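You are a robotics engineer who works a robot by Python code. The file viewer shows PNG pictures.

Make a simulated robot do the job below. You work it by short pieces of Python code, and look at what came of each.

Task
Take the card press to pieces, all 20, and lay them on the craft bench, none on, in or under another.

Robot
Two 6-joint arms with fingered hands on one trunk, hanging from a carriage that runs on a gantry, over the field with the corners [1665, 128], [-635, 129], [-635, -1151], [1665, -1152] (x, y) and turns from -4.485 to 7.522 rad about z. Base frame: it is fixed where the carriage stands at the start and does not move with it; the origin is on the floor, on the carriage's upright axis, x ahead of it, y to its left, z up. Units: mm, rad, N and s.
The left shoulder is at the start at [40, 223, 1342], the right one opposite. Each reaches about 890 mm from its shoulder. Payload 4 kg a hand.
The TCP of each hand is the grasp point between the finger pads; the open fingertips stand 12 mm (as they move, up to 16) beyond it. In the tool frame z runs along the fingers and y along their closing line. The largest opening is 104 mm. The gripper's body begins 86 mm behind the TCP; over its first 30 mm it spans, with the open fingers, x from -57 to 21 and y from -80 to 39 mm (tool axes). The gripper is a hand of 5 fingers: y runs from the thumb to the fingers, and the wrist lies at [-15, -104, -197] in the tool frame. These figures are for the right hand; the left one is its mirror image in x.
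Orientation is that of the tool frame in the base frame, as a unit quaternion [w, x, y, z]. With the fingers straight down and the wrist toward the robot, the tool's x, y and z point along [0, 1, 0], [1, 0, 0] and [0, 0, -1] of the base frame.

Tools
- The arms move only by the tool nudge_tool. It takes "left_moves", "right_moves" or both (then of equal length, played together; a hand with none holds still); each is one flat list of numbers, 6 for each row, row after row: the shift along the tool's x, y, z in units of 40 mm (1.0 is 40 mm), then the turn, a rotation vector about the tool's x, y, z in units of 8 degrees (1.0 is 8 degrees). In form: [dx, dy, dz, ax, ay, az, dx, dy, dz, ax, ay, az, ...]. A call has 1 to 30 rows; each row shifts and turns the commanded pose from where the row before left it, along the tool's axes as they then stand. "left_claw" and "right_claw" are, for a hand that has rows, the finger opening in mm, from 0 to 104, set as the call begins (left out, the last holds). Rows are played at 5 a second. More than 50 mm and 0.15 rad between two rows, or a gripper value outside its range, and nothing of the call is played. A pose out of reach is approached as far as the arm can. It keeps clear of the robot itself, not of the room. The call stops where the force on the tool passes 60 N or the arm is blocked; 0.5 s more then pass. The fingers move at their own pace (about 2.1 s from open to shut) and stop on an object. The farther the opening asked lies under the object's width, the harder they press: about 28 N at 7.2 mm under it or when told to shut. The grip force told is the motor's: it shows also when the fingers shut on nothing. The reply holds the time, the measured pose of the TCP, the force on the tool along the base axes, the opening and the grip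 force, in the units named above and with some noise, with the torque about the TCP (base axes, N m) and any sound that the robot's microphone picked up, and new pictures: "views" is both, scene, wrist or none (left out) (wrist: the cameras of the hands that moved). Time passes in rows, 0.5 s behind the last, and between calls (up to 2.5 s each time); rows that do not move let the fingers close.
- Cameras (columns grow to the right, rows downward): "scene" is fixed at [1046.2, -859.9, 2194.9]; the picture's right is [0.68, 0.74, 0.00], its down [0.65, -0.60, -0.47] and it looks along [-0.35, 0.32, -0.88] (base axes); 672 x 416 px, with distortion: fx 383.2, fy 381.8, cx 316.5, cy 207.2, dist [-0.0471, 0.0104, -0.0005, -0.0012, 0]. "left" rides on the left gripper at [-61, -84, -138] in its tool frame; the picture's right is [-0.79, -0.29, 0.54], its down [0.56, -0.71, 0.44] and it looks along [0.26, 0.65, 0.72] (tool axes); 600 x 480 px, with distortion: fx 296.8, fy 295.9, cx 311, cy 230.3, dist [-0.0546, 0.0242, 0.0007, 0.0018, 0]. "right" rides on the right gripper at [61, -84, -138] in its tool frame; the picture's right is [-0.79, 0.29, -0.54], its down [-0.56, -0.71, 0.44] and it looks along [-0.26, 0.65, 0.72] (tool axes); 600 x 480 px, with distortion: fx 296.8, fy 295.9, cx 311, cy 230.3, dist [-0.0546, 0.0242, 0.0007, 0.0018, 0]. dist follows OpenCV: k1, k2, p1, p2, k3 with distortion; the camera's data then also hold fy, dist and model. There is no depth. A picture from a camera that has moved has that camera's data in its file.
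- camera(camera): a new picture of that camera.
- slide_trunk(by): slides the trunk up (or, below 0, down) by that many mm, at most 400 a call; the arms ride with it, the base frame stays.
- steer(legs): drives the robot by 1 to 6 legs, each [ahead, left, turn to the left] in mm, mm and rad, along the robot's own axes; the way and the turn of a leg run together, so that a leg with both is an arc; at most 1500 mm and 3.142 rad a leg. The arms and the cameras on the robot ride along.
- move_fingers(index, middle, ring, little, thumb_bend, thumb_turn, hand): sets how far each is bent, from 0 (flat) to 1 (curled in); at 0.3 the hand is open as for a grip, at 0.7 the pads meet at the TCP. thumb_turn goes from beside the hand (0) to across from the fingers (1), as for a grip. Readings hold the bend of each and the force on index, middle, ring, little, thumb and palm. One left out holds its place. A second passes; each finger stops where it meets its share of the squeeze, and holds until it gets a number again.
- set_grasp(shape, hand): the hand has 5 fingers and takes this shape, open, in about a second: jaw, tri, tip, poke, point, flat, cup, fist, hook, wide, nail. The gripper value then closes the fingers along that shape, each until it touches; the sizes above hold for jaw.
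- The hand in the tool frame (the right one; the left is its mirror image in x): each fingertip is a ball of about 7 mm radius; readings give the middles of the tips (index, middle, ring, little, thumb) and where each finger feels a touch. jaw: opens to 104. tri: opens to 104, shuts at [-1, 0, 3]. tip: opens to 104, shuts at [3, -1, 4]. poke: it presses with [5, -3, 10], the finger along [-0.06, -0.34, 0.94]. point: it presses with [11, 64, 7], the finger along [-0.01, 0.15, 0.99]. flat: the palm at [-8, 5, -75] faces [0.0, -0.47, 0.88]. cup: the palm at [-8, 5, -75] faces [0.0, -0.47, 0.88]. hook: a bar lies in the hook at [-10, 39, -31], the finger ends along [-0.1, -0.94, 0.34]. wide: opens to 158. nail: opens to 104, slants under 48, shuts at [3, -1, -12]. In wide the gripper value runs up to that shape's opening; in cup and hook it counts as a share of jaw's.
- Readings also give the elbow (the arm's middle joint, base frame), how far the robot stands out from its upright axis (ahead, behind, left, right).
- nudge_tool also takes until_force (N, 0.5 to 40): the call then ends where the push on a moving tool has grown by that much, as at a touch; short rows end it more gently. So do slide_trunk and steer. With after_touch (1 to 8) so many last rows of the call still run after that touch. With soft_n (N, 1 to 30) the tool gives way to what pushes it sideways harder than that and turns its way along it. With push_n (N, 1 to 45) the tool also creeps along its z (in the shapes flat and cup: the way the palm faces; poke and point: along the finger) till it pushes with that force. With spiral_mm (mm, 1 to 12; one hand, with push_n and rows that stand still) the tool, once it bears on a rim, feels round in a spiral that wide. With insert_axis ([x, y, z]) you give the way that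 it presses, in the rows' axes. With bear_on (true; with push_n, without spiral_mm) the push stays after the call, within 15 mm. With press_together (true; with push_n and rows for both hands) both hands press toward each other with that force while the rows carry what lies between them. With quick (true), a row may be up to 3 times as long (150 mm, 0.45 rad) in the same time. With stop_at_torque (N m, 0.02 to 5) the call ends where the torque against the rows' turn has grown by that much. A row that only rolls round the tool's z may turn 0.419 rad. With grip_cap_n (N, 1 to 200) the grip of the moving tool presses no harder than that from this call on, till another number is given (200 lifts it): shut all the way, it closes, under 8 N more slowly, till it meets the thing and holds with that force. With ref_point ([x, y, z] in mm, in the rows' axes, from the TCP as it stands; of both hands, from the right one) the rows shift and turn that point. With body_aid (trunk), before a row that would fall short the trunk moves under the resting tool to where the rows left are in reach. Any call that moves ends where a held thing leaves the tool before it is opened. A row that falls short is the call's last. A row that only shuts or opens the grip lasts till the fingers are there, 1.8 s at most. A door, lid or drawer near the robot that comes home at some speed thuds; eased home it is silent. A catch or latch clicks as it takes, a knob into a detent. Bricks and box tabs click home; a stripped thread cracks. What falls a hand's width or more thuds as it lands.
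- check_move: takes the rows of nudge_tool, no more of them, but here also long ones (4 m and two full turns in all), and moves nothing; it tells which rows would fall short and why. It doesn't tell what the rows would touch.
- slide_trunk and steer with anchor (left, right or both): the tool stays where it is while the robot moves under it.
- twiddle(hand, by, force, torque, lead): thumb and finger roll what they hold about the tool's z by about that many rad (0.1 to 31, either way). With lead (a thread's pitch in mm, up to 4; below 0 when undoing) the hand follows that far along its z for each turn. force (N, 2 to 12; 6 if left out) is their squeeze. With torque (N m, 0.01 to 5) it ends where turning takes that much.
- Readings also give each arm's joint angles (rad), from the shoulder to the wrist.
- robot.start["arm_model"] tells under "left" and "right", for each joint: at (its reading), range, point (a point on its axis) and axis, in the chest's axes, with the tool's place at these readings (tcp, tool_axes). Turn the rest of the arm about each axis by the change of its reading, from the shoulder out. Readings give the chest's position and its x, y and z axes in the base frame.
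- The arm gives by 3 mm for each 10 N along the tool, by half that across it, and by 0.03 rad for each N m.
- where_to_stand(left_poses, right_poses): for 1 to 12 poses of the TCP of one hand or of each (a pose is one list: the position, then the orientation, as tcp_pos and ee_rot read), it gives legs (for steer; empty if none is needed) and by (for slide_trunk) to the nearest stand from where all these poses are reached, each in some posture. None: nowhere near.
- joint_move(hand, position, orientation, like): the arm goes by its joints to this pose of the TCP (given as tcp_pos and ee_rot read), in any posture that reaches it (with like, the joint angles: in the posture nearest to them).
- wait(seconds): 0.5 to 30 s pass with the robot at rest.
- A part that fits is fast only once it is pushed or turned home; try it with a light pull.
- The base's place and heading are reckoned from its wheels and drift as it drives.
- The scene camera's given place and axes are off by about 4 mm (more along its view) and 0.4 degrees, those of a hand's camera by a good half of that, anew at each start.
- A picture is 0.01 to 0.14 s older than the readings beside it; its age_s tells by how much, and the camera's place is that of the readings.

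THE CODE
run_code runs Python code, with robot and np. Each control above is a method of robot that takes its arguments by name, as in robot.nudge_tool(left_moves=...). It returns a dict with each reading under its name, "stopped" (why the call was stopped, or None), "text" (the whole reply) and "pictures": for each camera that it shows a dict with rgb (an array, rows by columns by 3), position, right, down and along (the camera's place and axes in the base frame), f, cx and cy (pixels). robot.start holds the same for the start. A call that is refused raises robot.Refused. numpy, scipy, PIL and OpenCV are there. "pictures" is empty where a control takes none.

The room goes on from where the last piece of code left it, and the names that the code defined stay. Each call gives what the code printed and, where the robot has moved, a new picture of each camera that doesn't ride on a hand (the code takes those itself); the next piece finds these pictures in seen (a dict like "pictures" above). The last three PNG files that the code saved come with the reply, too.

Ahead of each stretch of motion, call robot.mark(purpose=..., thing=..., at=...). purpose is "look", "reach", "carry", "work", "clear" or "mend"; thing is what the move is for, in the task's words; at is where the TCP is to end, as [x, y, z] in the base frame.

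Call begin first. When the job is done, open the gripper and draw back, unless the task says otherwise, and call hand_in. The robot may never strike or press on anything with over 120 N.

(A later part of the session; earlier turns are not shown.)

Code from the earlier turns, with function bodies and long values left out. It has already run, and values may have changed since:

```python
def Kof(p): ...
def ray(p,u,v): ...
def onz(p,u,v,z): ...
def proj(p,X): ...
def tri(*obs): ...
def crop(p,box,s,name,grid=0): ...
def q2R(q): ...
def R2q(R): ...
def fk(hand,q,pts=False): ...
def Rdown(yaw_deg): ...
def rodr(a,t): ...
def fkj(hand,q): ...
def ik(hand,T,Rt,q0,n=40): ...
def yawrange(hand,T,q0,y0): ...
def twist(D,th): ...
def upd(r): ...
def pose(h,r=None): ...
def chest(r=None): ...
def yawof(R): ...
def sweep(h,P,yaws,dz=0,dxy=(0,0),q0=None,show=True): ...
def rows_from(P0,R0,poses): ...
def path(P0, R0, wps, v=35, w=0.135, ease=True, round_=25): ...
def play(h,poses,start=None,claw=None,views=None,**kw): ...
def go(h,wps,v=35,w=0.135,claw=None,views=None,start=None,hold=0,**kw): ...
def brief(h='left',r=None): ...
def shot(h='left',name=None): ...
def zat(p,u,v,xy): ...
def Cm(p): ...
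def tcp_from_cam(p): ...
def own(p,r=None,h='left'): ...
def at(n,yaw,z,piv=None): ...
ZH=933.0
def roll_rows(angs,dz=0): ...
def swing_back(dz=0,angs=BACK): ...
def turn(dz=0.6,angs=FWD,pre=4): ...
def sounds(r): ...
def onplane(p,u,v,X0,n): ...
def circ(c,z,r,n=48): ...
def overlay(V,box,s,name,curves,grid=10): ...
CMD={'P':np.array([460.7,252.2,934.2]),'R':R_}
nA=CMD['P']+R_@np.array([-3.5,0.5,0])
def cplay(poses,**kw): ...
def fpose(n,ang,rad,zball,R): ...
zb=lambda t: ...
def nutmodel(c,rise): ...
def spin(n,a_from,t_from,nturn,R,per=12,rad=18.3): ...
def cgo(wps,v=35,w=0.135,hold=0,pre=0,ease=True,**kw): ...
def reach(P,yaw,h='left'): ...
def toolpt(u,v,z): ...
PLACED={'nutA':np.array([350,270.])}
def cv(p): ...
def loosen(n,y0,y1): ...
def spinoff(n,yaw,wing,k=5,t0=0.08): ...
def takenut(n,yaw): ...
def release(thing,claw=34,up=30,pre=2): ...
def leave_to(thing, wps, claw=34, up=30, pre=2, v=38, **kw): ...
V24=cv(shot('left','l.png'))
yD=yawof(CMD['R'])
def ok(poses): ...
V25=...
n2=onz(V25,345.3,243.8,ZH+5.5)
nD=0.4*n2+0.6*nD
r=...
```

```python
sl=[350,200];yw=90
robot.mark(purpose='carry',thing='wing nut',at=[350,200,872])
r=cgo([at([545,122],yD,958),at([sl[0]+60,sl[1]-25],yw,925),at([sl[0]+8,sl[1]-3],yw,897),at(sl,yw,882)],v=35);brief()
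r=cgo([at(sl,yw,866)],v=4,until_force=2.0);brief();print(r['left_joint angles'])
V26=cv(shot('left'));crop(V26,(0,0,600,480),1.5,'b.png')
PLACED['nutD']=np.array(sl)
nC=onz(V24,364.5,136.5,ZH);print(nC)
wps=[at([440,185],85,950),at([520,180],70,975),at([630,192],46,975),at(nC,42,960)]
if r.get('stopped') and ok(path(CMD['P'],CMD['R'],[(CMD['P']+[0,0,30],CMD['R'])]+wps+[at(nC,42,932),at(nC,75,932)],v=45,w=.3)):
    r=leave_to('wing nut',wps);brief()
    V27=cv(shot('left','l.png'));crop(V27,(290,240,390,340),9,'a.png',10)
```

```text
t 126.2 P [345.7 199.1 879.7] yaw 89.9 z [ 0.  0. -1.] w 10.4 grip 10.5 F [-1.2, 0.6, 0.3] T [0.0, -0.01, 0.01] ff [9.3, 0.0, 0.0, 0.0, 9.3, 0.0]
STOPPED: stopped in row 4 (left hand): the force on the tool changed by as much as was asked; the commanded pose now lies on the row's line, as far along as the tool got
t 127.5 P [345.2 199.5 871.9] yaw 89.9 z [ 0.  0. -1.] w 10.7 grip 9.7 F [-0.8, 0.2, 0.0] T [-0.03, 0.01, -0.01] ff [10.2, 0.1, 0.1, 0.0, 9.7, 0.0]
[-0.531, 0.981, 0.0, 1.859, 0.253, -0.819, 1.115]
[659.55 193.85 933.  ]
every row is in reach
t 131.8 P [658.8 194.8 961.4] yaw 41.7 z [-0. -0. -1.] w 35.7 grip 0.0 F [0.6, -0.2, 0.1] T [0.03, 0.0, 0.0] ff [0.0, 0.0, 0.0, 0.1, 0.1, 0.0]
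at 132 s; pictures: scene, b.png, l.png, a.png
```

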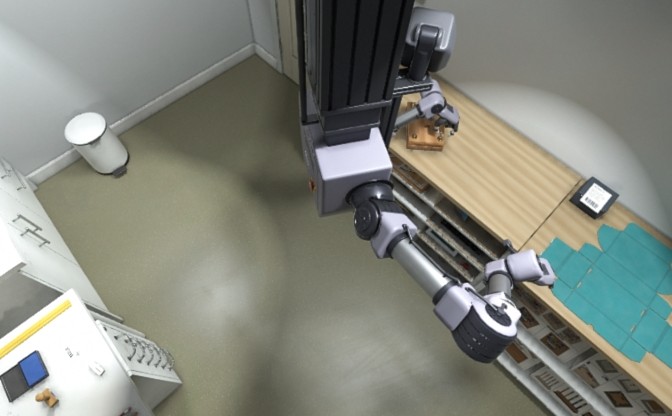

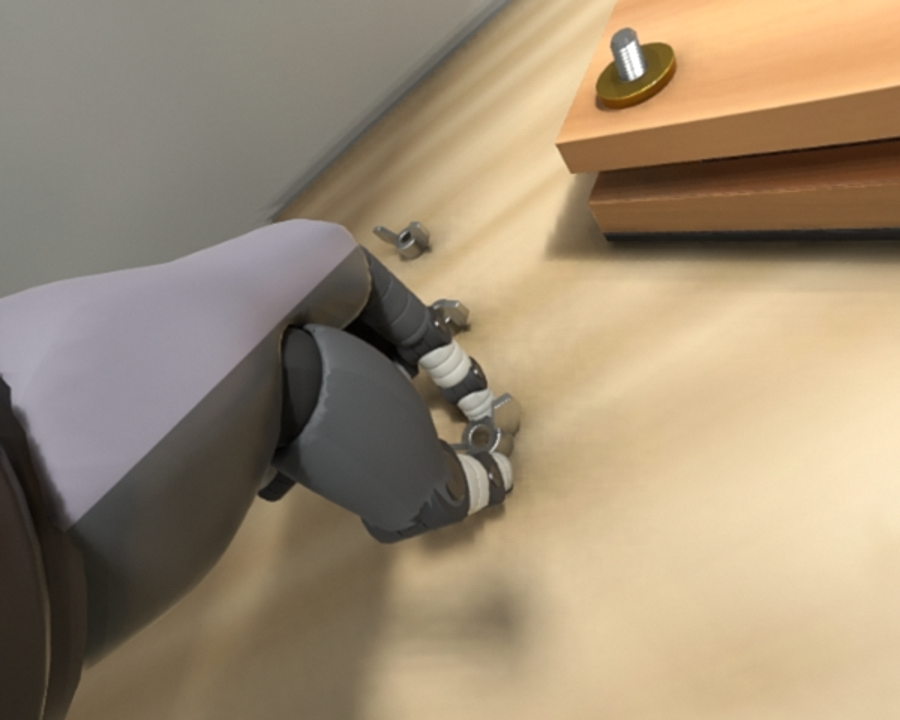

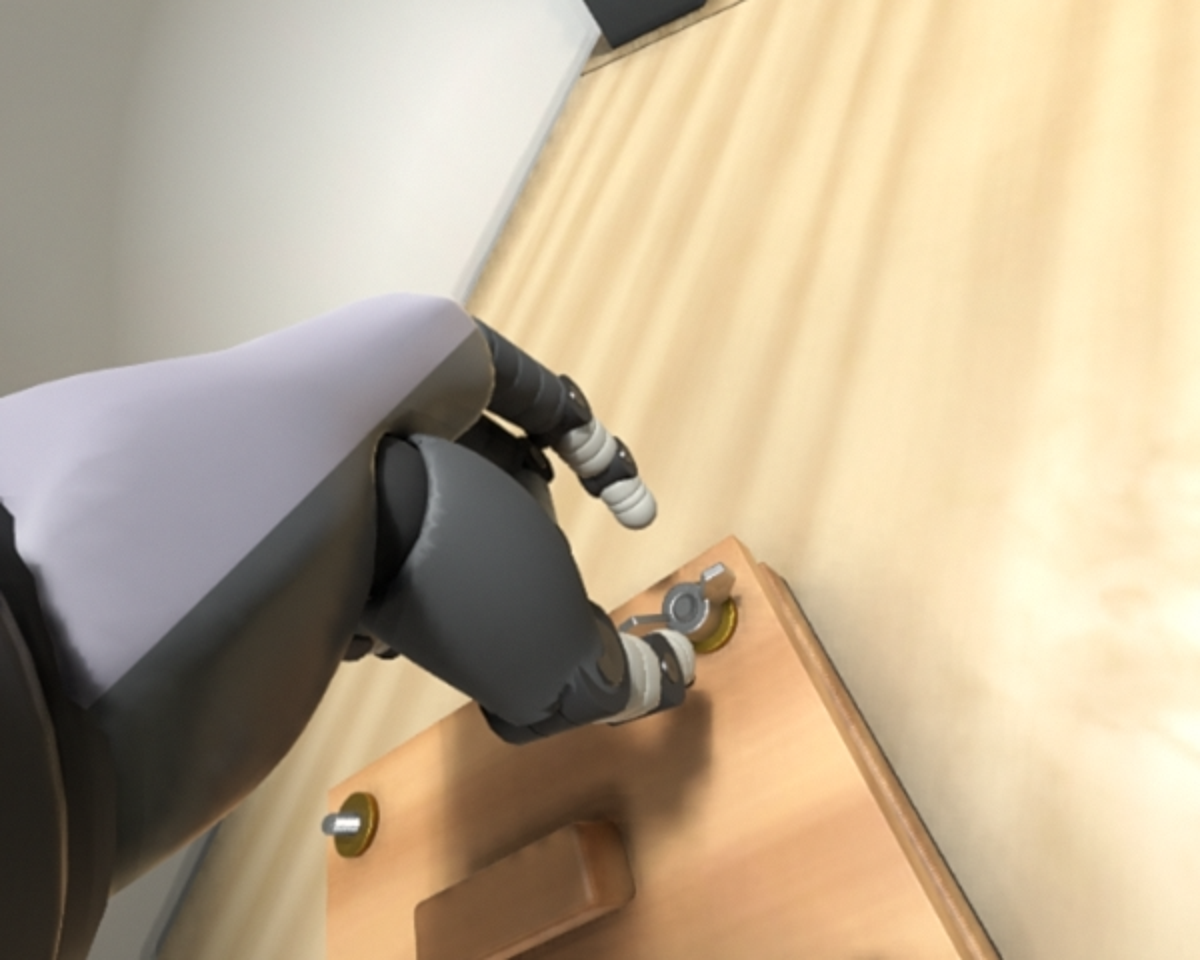

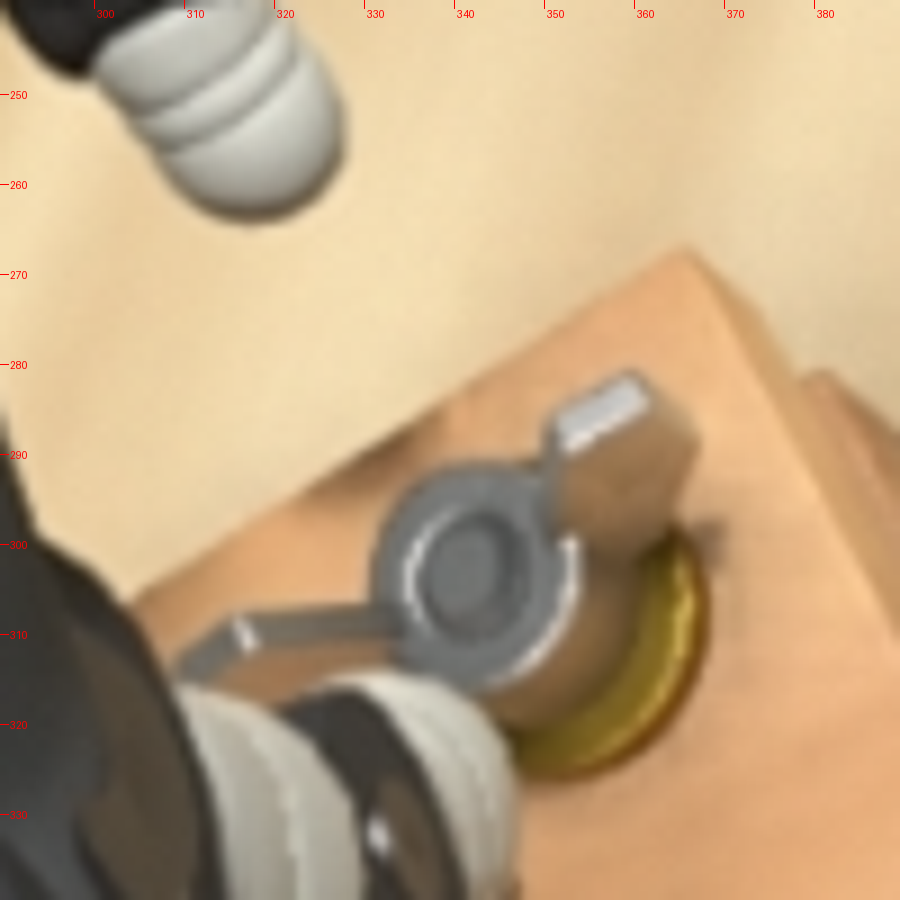

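```python
nC=onz(V27,342.5,303.4,ZH);print(nC)
r=cgo([at(nC,42,932.5)],v=15);brief()
robot.mark(purpose='work',thing='wing nut',at=[float(x) for x in at(nC,76,932.5)[0]])
ps=[(CMD['P'],CMD['R'])]*6+[at(nC,y,932.5) for y in np.linspace(42,76,6)[1:]]
r=cplay(ps,claw=0,grip_cap_n=25);brief();print(r['left_fingertips'],r.get('left_touch'))
V28=cv(shot('left'));crop(V28,(270,220,390,350),7,'b.png',10)
```

```text
[657.01 193.35 933.  ]
t 132.8 P [656.9 194.8 934.2] yaw 41.7 z [-0. -0. -1.] w 35.7 grip 0.0 F [-0.4, -0.3, 0.1] T [-0.01, -0.01, 0.02] ff [0.0, 0.0, 0.0, 0.1, 0.0, 0.1]
t 136.6 P [656.7 194.5 933.8] yaw 75.8 z [ 0.01  0.   -1.  ] w 10.1 grip 24.8 F [5.7, 0.6, 0.4] T [0.03, -0.02, -0.03] ff [27.8, 0.0, 0.0, 0.0, 22.7, 0.2]
[[-5.3, 10.3, 4.1], [9.5, -1.9, -58.6], [27.1, -4.4, -66.1], [42.9, -7.3, -70.3], [2.1, -11.9, 2.0]] [[-4.9, 7.2, 3.8], None, None, None, [0.0, -7.6, 1.8]]
at 137 s; pictures: scene, b.png
```

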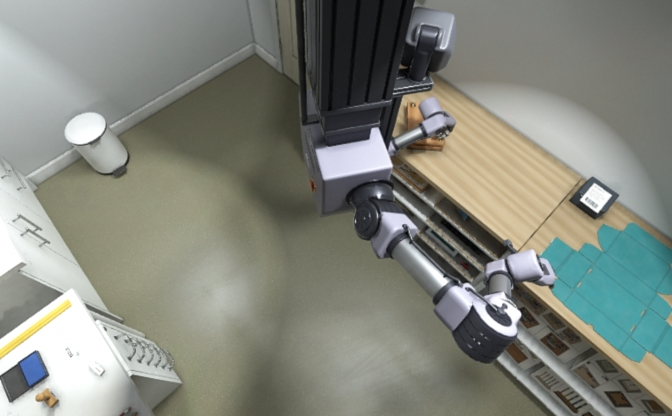

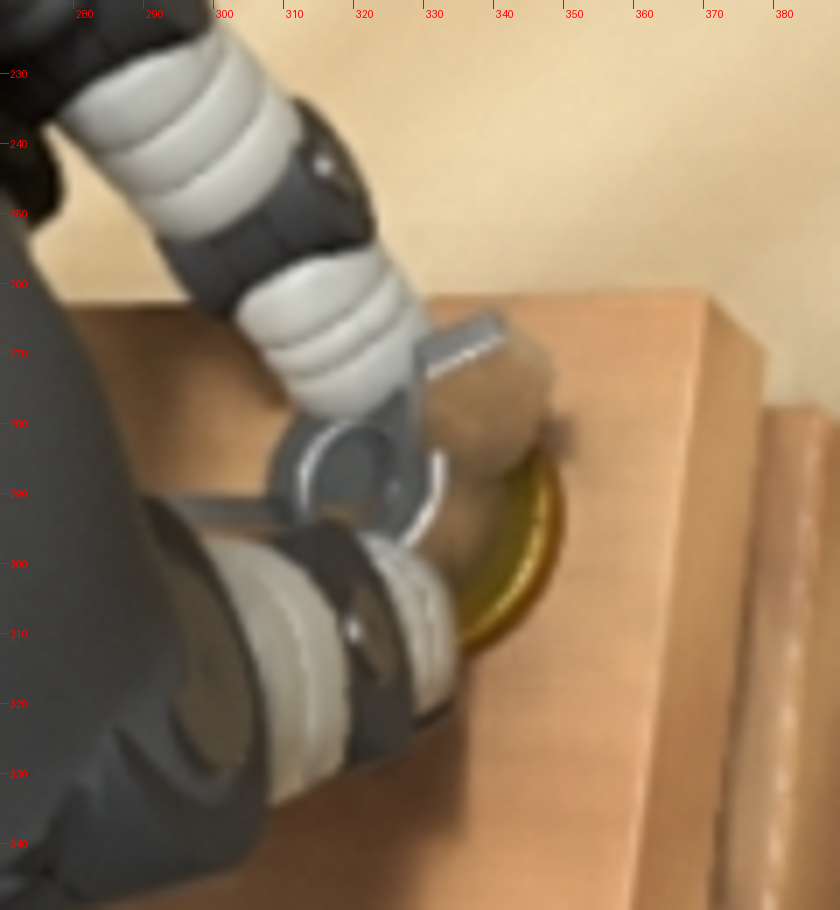

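```python
n2=onz(V28,320.2,289,ZH)+np.array(r['left_ft_force'])*[.15,.15,0];print(n2,nC);nC=0.7*n2+0.3*nC
if ok([fpose(nC,a,19,942,Rdown(76)) for a in range(90,450,30)]):
    r=spinoff(nC,76,161,t0=0.08)
    V29=cv(shot('left'))
    overlay(V29,(305,205,385,285),12,'a.png',nutmodel(nC,5.5))
```

```text
[656.93 192.38 933.  ] [657.01 193.35 933.  ]
every row is in reach
rows 60 turns 5.093888888888889
t 145.1 P [628.9 151.7 946. ] yaw 76.0 z [-0.  0. -1.] w 44.7 grip 0.0 F [-1.8, 0.8, 0.1] T [0.0, 0.01, 0.04] ff [1.7, 0.0, 0.0, 0.0, 0.1, 0.0]
[-8.0, 26.7, 4.0] [[-11.9, 29.0, 11.1], None, None, None, None]
t 151.6 P [629.9 178.3 947.1] yaw 75.9 z [ 0.  0. -1.] w 49.2 grip 0.2 F [0.6, 0.5, -0.5] T [0.03, -0.01, 0.01] ff [0.1, 0.0, 0.0, 0.0, 0.0, 0.0]
[-7.4, 30.9, 4.0] None
at 152 s; pictures: scene, a.png
```

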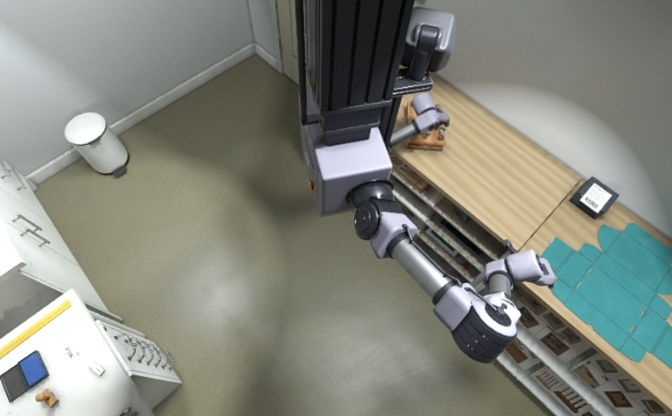

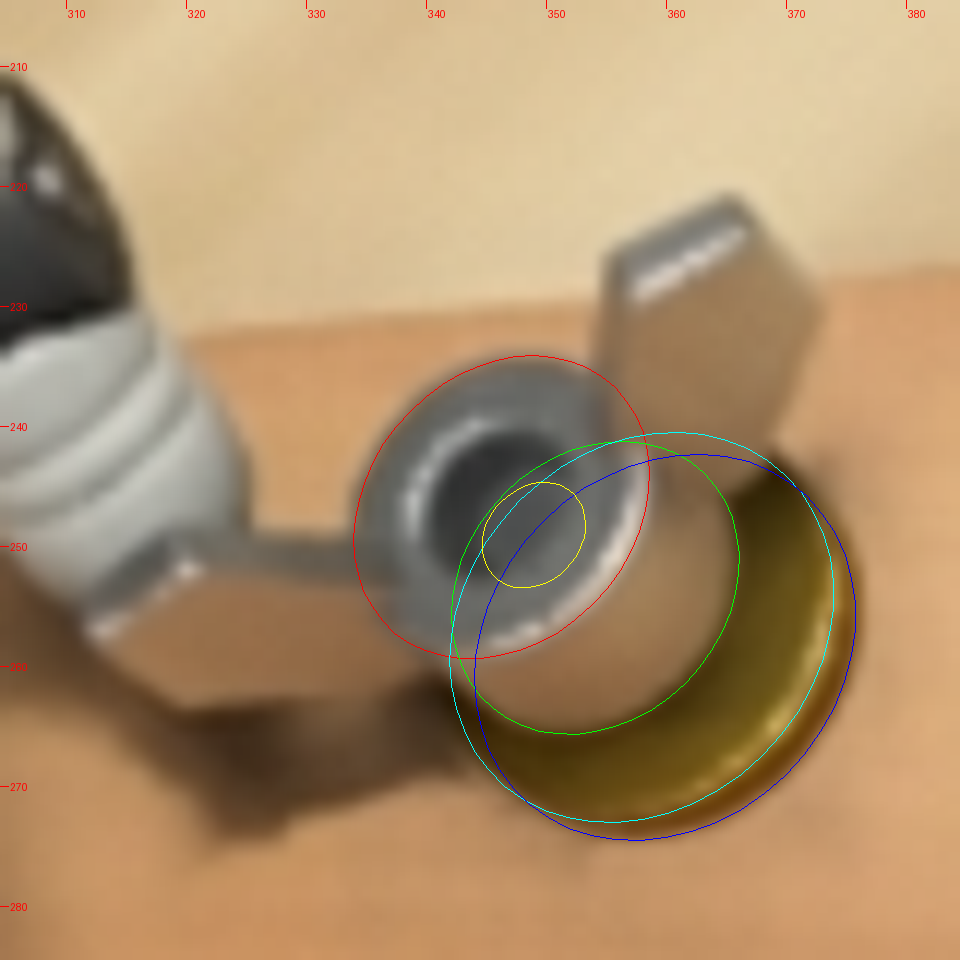

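```python
r=takenut(nC,76)
if not r.get('stopped') and r['left_width']>7:
    for sl,yw in (([350,130],95),([350,130],110),([410,140],90)):
        wps=[at([625,180],78,962),at([520,150],85,962),at([sl[0]+60,sl[1]+5],yw,925),at([sl[0]+8,sl[1]+1],yw,897),at(sl,yw,882)]
        if ok(path(CMD['P'],CMD['R'],wps+[at(sl,yw,868)])):
            robot.mark(purpose='carry',thing='wing nut',at=[sl[0],sl[1],872])
            r=cgo(wps,v=35);brief()
            r=cgo([at(sl,yw,866)],v=4,until_force=2.0);brief();print(r['left_joint angles'])
            PLACED['nutC']=np.array(sl);V30=cv(shot('left','l.png'))
            break
```

```text
t 155.6 P [655.1 192.2 937.2] yaw 76.0 z [ 0.  0. -1.] w 10.6 grip 10.1 F [1.6, 1.2, 0.1] T [0.0, 0.02, 0.02] ff [10.2, 0.0, 0.0, 0.0, 8.8, 0.1]
[[-4.8, 8.0, 3.7], None, None, None, [-1.1, -6.8, 3.0]]
t 156.9 P [655.  192.5 954.4] yaw 75.9 z [ 0.  0. -1.] w 10.4 grip 9.8 F [0.5, 0.3, 0.0] T [0.02, 0.0, 0.01] ff [9.5, 0.0, 0.0, 0.0, 9.7, 0.0]
left hand would fall short: row 10 (row 10: the arm can't take that pose from this posture; short by 11.0 mm and 0.0 rad; another posture of the arm reaches the last pose; with body_aid the robot looks for a place from which the rows are in reach)
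every row is in reach
t 159.6 P [347.9 126.5 881.1] yaw 110.0 z [ 0. -0. -1.] w 11.1 grip 10.0 F [0.1, 0.4, -0.1] T [0.0, 0.02, -0.02] ff [9.8, 0.1, 0.1, 0.1, 9.8, 0.0]
STOPPED: stopped in row 5 (left hand): the force on the tool changed by as much as was asked; the commanded pose now lies on the row's line, as far along as the tool got
t 161.1 P [347.9 127.2 873.1] yaw 110.0 z [ 0.  0. -1.] w 11.2 grip 10.2 F [0.4, -1.0, 1.6] T [0.02, 0.02, -0.02] ff [10.8, 0.0, 0.0, 0.0, 10.0, 0.1]
[-0.651, 0.864, 0.0, 2.053, 0.009, -1.14, 1.503]
at 161 s; pictures: scene, l.png
```

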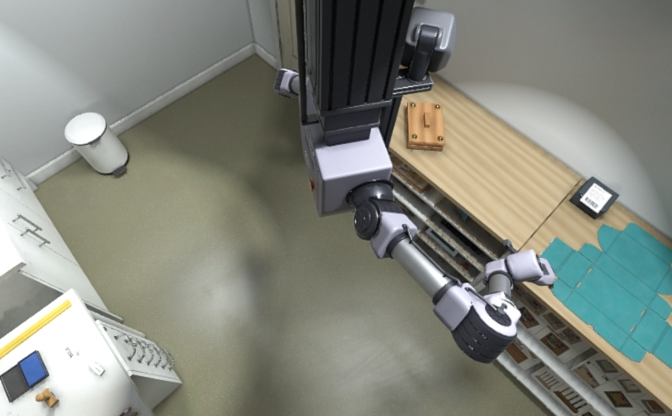

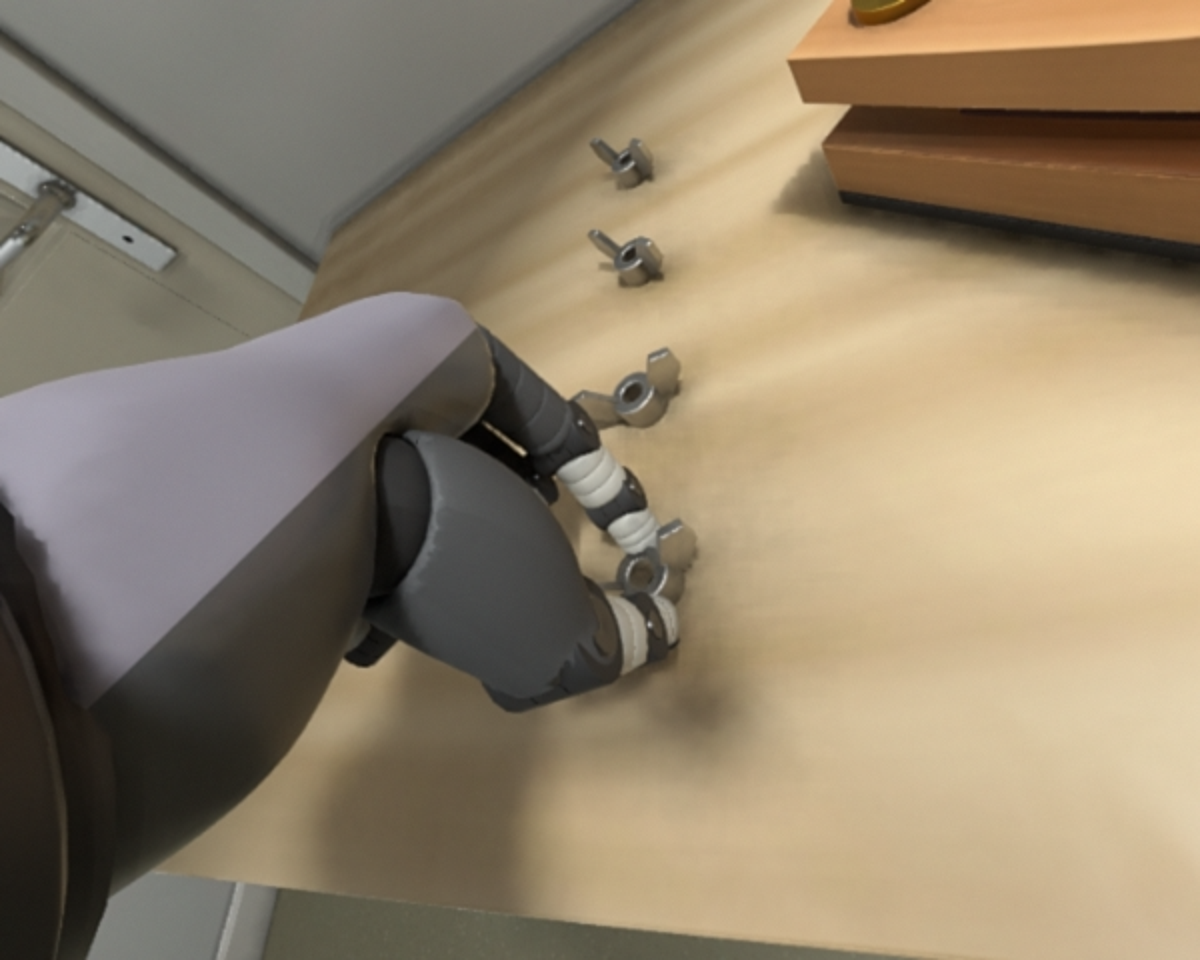

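```python
wps=[at([380,175],105,945),at(nA,95,965)]
if ok(path(CMD['P'],CMD['R'],[(CMD['P']+[0,0,30],CMD['R'])]+wps)):
    r=leave_to('washer',wps);brief()
    r=upd(robot.set_grasp(shape='nail',hand='left'));brief();print(r['left_fingertips'],r['left_bend'])
    V31=cv(shot('left','l.png'));crop(V31,(290,240,390,340),9,'a.png',10)
```

```text
every row is in reach
t 164.4 P [456.6 249.2 964.4] yaw 94.8 z [-0. -0. -1.] w 35.8 grip 0.0 F [-0.2, -0.1, -0.8] T [0.02, 0.01, 0.02] ff [0.1, 0.0, 0.0, 0.1, 0.2, 0.0]
t 165.3 P [456.2 248.9 964.6] yaw 94.9 z [-0.01 -0.   -1.  ] w 96.8 grip 0.0 F [0.9, -0.4, -0.5] T [0.01, 0.03, 0.02] ff [0.0, 0.1, 0.1, 0.0, 0.1, 0.1]
[[-11.0, 56.1, 3.7], [10.2, -3.3, -46.8], [25.9, -7.0, -56.5], [42.3, -9.0, -61.8], [-0.3, -59.0, 1.9]] [0.32, 0.93, 0.95, 0.96, 0.34, 0.98]
at 165 s; pictures: scene, l.png, a.png
```

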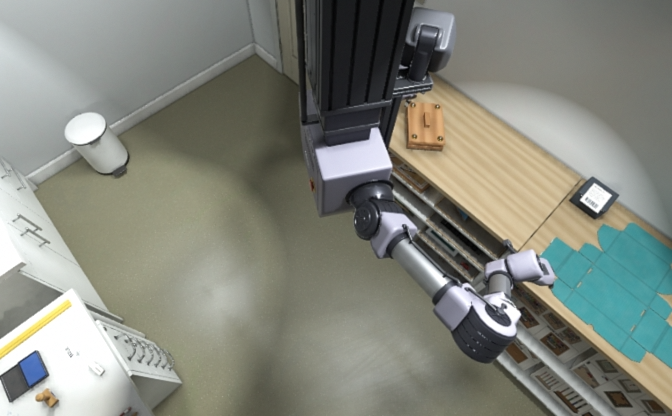

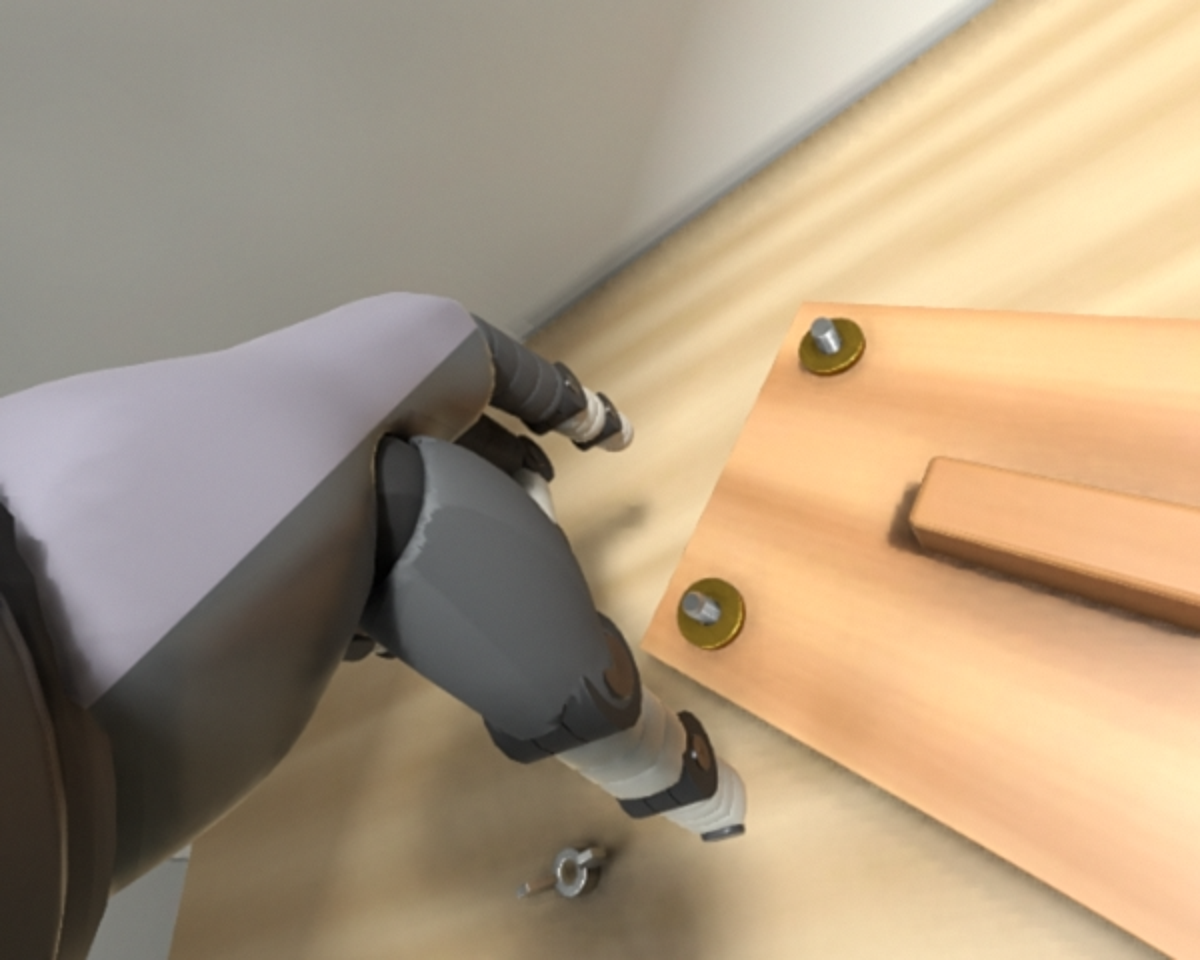

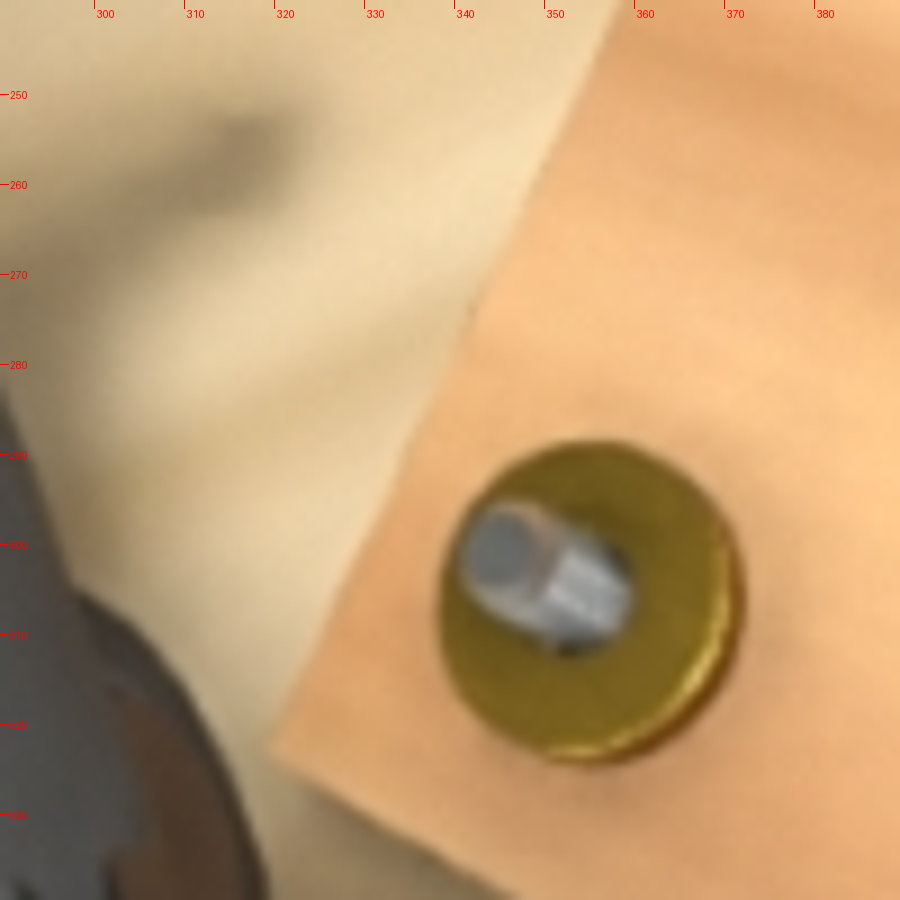

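```python
ZW=921.5
wA=onz(V31,354.5,306,ZW);print(wA,[round(np.linalg.norm(onz(V31,u,v,ZW)-wA),1) for u,v in [(338.3,307),(370.8,305),(355.5,288.3),(353.5,323.7)]])
print(onz(V31,345.3,300.7,934.5))
robot.mark(purpose='reach',thing='washer',at=[float(wA[0]),float(wA[1]),922])
r=cgo([at(wA,97,942)],v=5,claw=35);brief();print(r['left_fingertips'],r['left_bend'])
V32=cv(shot('left','l.png'));crop(V32,(280,230,380,330),9,'a.png',10)
```

```text
[459.69 248.64 921.5 ] [np.float64(12.4), np.float64(11.8), np.float64(12.4), np.float64(11.8)]
[459.51 248.96 934.5 ]
t 167.1 P [456.9 248.9 941.1] yaw 96.7 z [-0. -0. -1.] w 39.0 grip 3.6 F [0.7, -1.1, 0.4] T [-0.01, 0.01, -0.06] ff [0.0, 0.0, 0.0, 0.1, 0.0, 0.1]
[[-7.2, 24.8, -11.9], [10.0, -4.4, -47.7], [25.9, -7.0, -56.5], [42.3, -9.0, -61.8], [-1.6, -24.8, -13.3]] [0.66, 0.93, 0.95, 0.96, 0.43, 1.0]
at 167 s; pictures: scene, l.png, a.png
```

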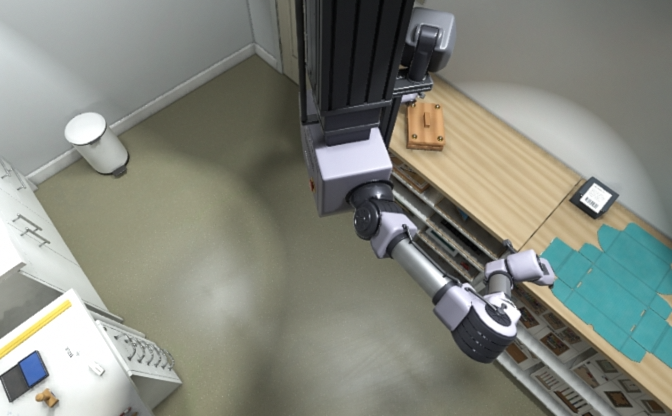

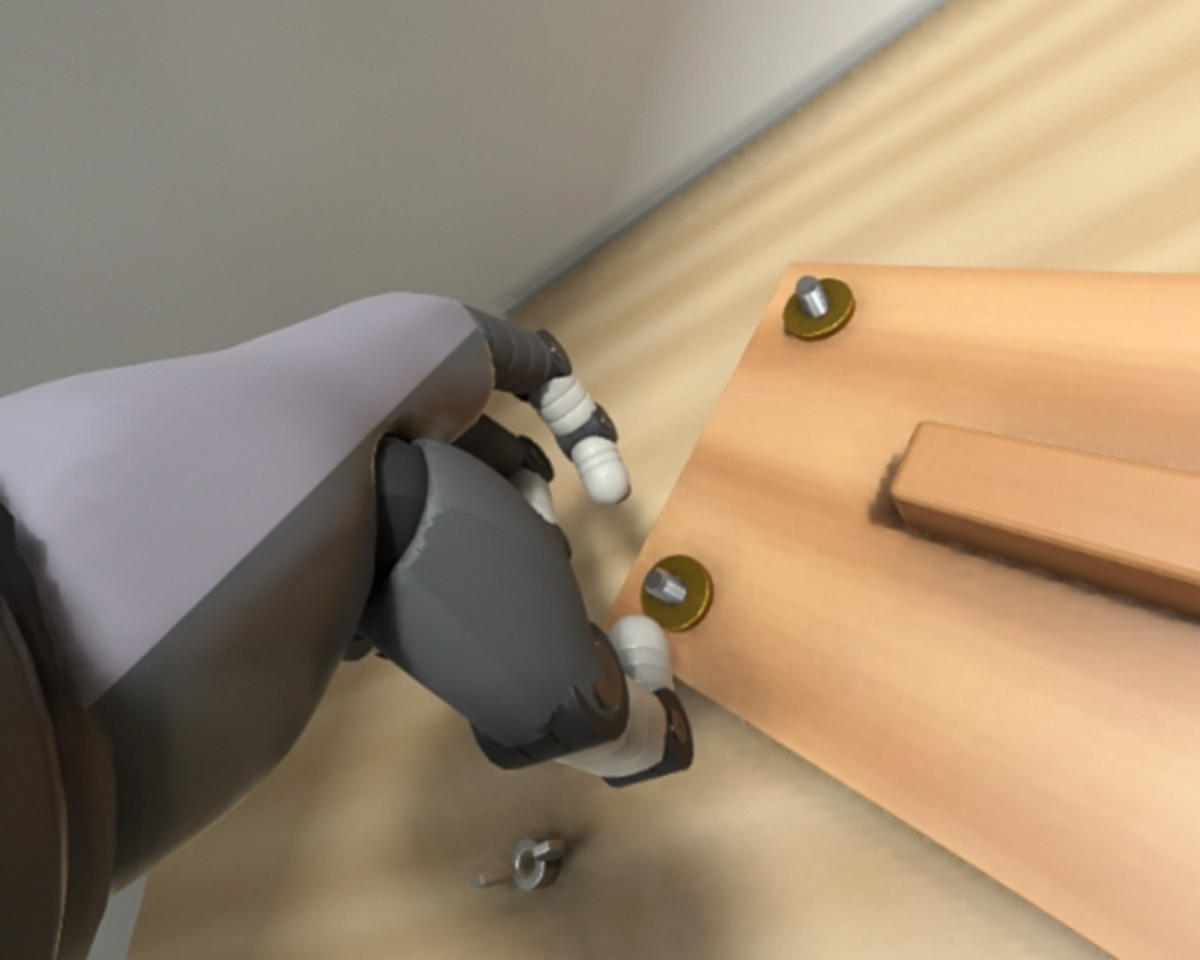

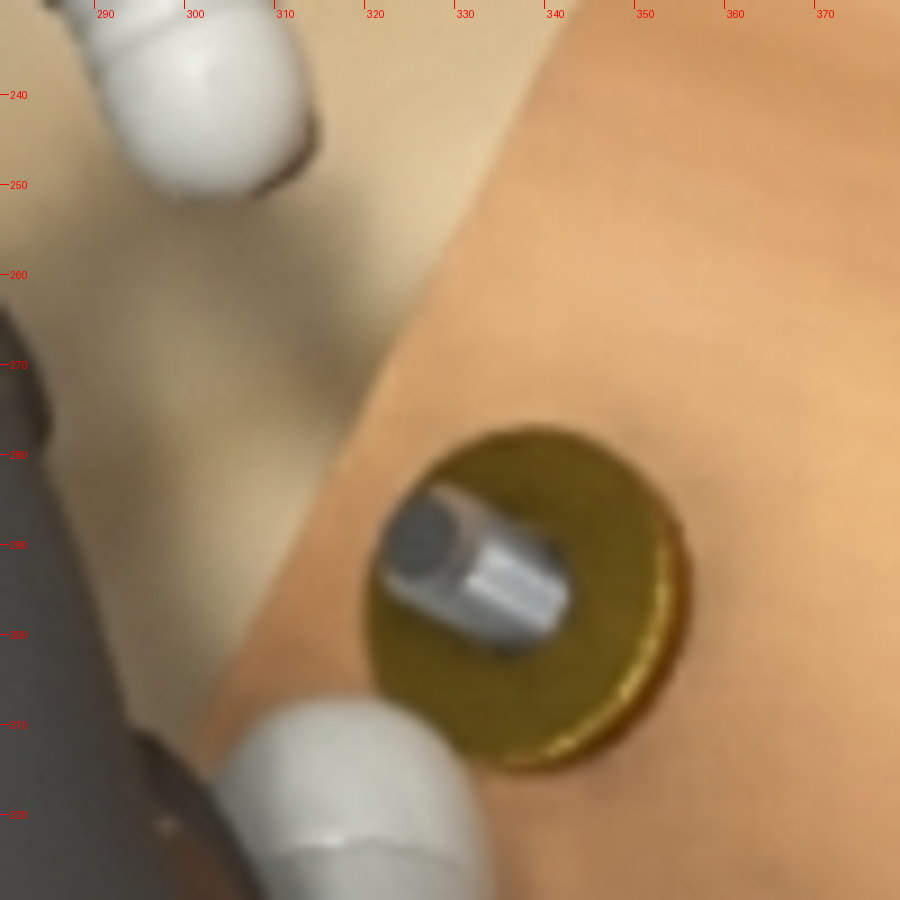

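```python
NPIV=np.array([-4.0,-0.2,0])
wA=onz(V32,337.3,295.8,ZW);print(wA)
yw=95
r=cgo([at(wA,yw,918,NPIV)],v=12);brief();print(r['left_fingertips'],r.get('left_touch'))
r=upd(robot.nudge_tool(left_moves=[0.]*6*4,push_n=3));brief();print(r['left_fingertips'],r.get('left_touch'))
V33=own(shot('left'));crop(V33,(260,220,370,330),8,'b.png',10)
r=upd(robot.nudge_tool(left_moves=[0.]*6*5,left_claw=0.,grip_cap_n=5,push_n=3));brief();print(r['left_fingertips'],r.get('left_touch'))
V34=own(shot('left'));crop(V34,(260,220,370,330),8,'a.png',10)
```

```text
[459.33 249.36 921.5 ]
t 168.3 P [455.4 250.2 917.5] yaw 95.2 z [-0.01 -0.   -1.  ] w 35.6 grip 0.0 F [-0.6, 0.6, 0.3] T [-0.01, 0.02, -0.01] ff [0.0, 0.0, 0.0, 0.0, 0.0, 0.0]
[[-8.3, 24.8, -12.7], [10.3, -3.9, -46.9], [26.2, -7.0, -55.4], [42.3, -9.0, -61.8], [0.0, -25.6, -12.8]] None
t 169.4 P [455.3 249.9 912.4] yaw 95.2 z [-0. -0. -1.] w 35.6 grip 0.0 F [-0.3, -0.2, 1.0] T [0.04, -0.03, -0.01] ff [1.1, 0.0, 0.1, 0.0, 0.0, 0.0]
[[-8.3, 24.8, -12.7], [10.3, -3.9, -46.9], [26.2, -7.0, -55.4], [42.3, -9.0, -61.8], [0.0, -25.6, -12.8]] [[-12.4, 18.9, -5.2], None, None, None, None]
t 171.7 P [455.5 250.3 912.2] yaw 95.2 z [-0. -0. -1.] w 18.3 grip 5.1 F [-0.9, 0.6, 3.2] T [-0.06, -0.05, -0.01] ff [4.8, 0.0, 0.0, 0.0, 5.1, 0.1]
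[[-7.8, 14.6, -11.4], [10.2, -3.4, -55.4], [27.4, -5.7, -64.9], [43.2, -7.5, -69.8], [-0.2, -20.3, -13.0]] [[-6.3, 9.3, -8.1], None, None, None, [-3.0, -15.3, -7.9]]
at 172 s; pictures: scene, b.png, a.png
```

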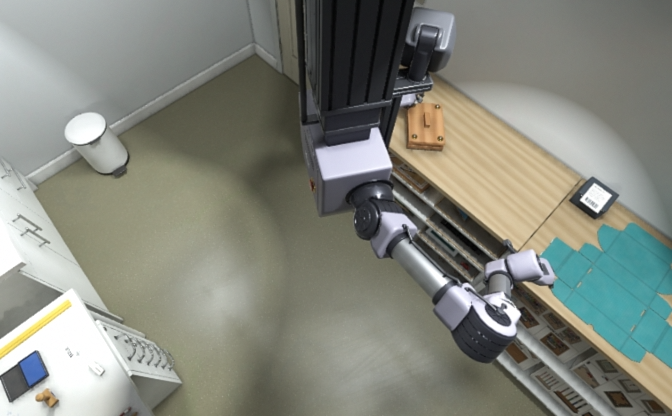

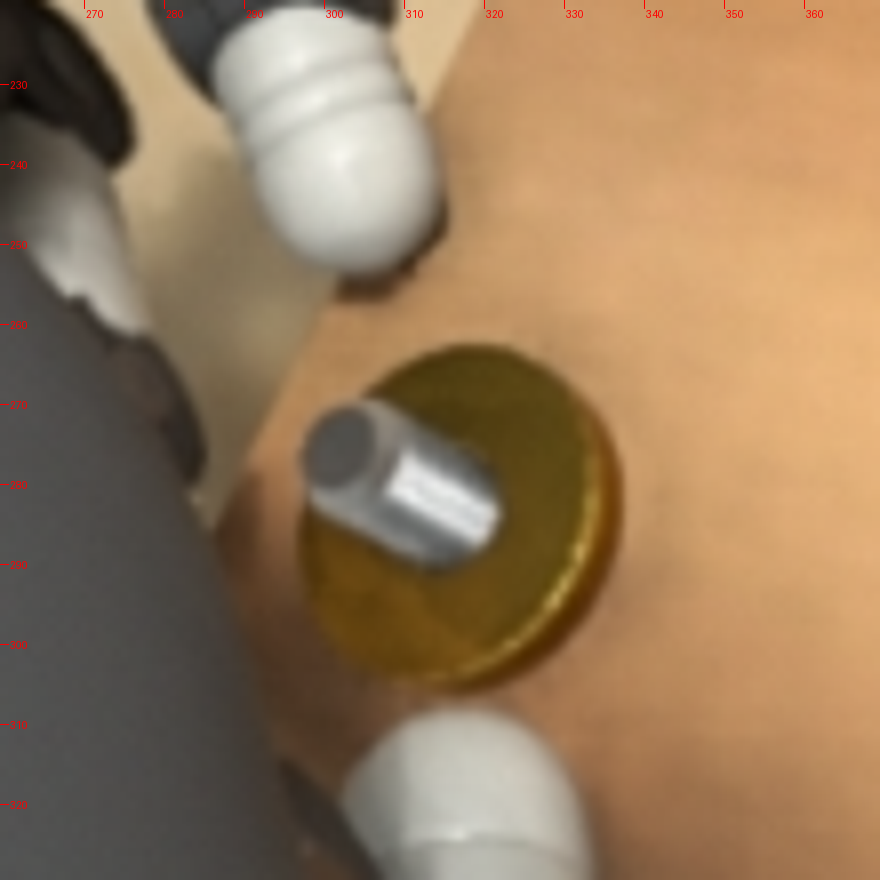

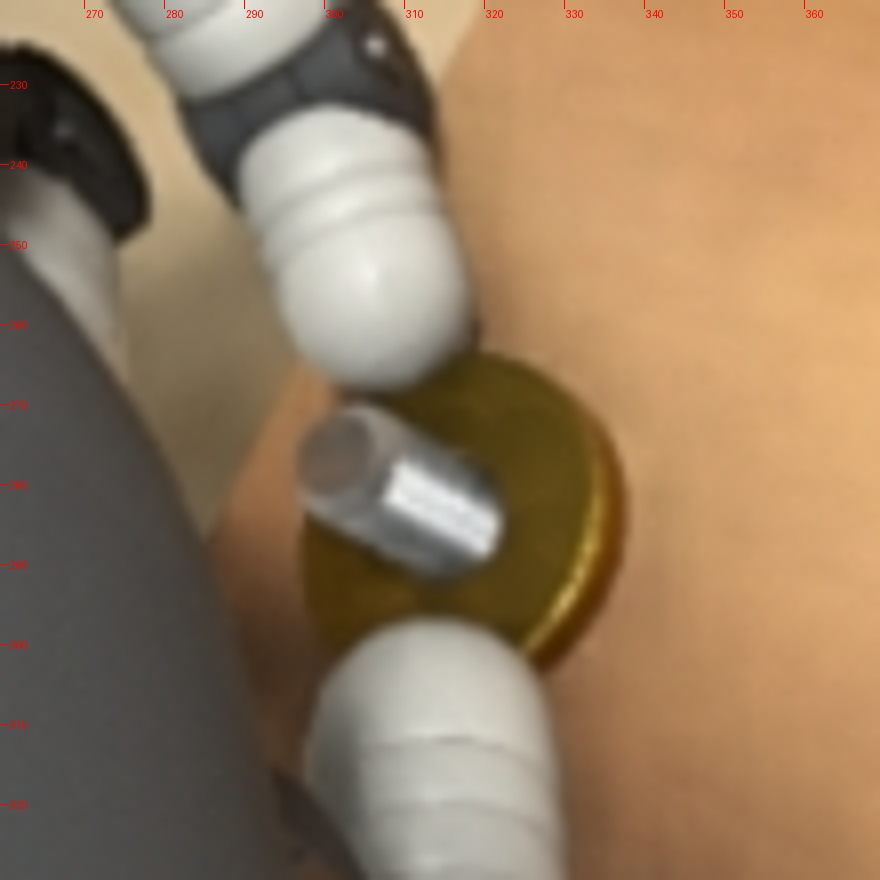

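```python
CMD['P'],CMD['R']=at(wA,yw,911.5,NPIV)
robot.mark(purpose='carry',thing='washer',at=[405,160,856])
P0=CMD['P'].copy()
r=cplay([(P0+[0,0,z],CMD['R']) for z in (4,10,18,26)]);brief();print(r['left_fingertips'],r.get('left_touch'))
V35=cv(shot('left'));crop(V35,(260,220,370,330),8,'a.png',10)
```

```text
t 173.0 P [455.  251.6 937.9] yaw 95.2 z [-0. -0. -1.] w 17.6 grip 5.3 F [0.1, -0.1, -0.7] T [-0.01, 0.02, 0.0] ff [3.9, 0.1, 0.1, 0.0, 3.7, 0.0]
[[-7.8, 14.6, -11.4], [10.2, -3.4, -55.4], [26.6, -4.6, -64.2], [43.2, -7.5, -69.8], [-1.8, -18.9, -13.8]] [[-5.8, 9.3, -5.8], None, None, None, [-4.9, -14.9, -6.9]]
at 173 s; pictures: scene, a.png
```

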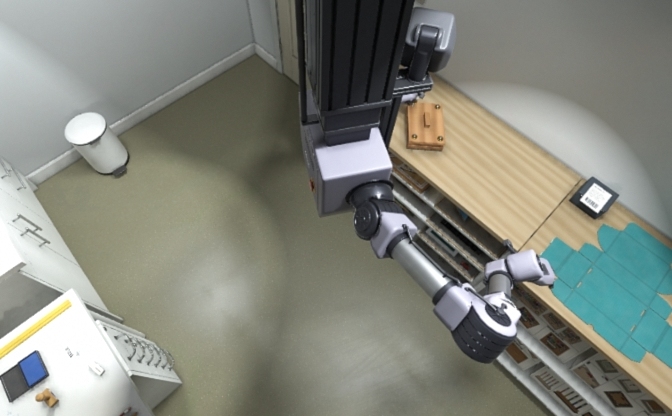

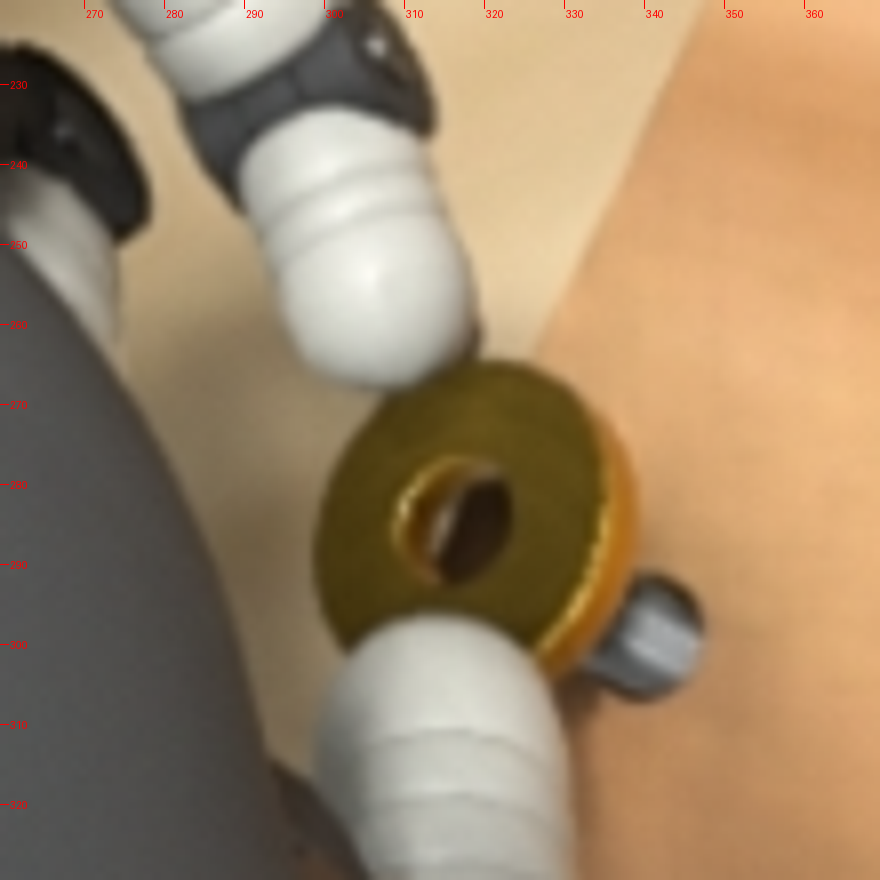

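```python
def lay(sl,yw,via,thing,piv,zs=864,ze=848,v=35):
    wps=via+[at(sl,yw,zs+16,piv),at(sl,yw,zs,piv)]
    if not ok(path(CMD['P'],CMD['R'],wps+[at(sl,yw,ze+4,piv)],v=45)): return None
    robot.mark(purpose='carry',thing=thing,at=[float(sl[0]),float(sl[1]),float(ze+6)])
    r=cgo(wps,v=v);brief()
    r=cgo([at(sl,yw,ze,piv)],v=4,until_force=1.5);brief();print(r.get('left_touch'))
    return r
r=lay([405,165],95,[at([425,200],95,935,NPIV)],'washer',NPIV,v=28)
PLACED['wA']=np.array([405,165])
V36=cv(shot('left'));crop(V36,(200,160,440,400),4,'b.png',20)
wB=onz(V31,416,173,ZW);print(wB)
wps=[at([425,215],95,945,NPIV),at([500,290],95,955,NPIV),at(wB,95,945,NPIV)]
if r is not None and r.get('stopped') and ok(path(CMD['P'],CMD['R'],[(CMD['P']+[0,0,30],CMD['R'])]+wps)):
    r=leave_to('washer',wps,claw=35);brief()
    V37=cv(shot('left','l.png'));crop(V37,(280,230,380,330),9,'a.png',10)
```

```text
every row is in reach
t 174.7 P [401.5 165.9 864.2] yaw 95.2 z [-0. -0. -1.] w 17.6 grip 5.0 F [-0.5, -0.2, -0.2] T [0.0, 0.02, 0.03] ff [3.8, 0.0, 0.1, 0.0, 3.8, 0.0]
STOPPED: stopped in row 4 (left hand): the force on the tool changed by as much as was asked; the commanded pose now lies on the row's line, as far along as the tool got
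t 176.0 P [402.  167.5 855.4] yaw 95.2 z [-0. -0. -1.] w 17.8 grip 5.0 F [0.3, 0.3, 0.7] T [-0.02, 0.02, 0.02] ff [3.9, 0.1, 0.0, 0.1, 4.1, 0.0]
[[-6.5, 9.1, -6.9], None, None, None, [-4.4, -14.7, -6.2]]
[539.83 321.26 921.5 ]
every row is in reach
t 179.7 P [535.4 318.8 946.6] yaw 94.7 z [ 0.  0. -1.] w 35.8 grip 0.0 F [-0.2, -0.5, 0.1] T [-0.02, -0.01, 0.01] ff [0.0, 0.1, 0.1, 0.0, 0.0, 0.1]
at 180 s; pictures: scene, b.png, l.png, a.png
```

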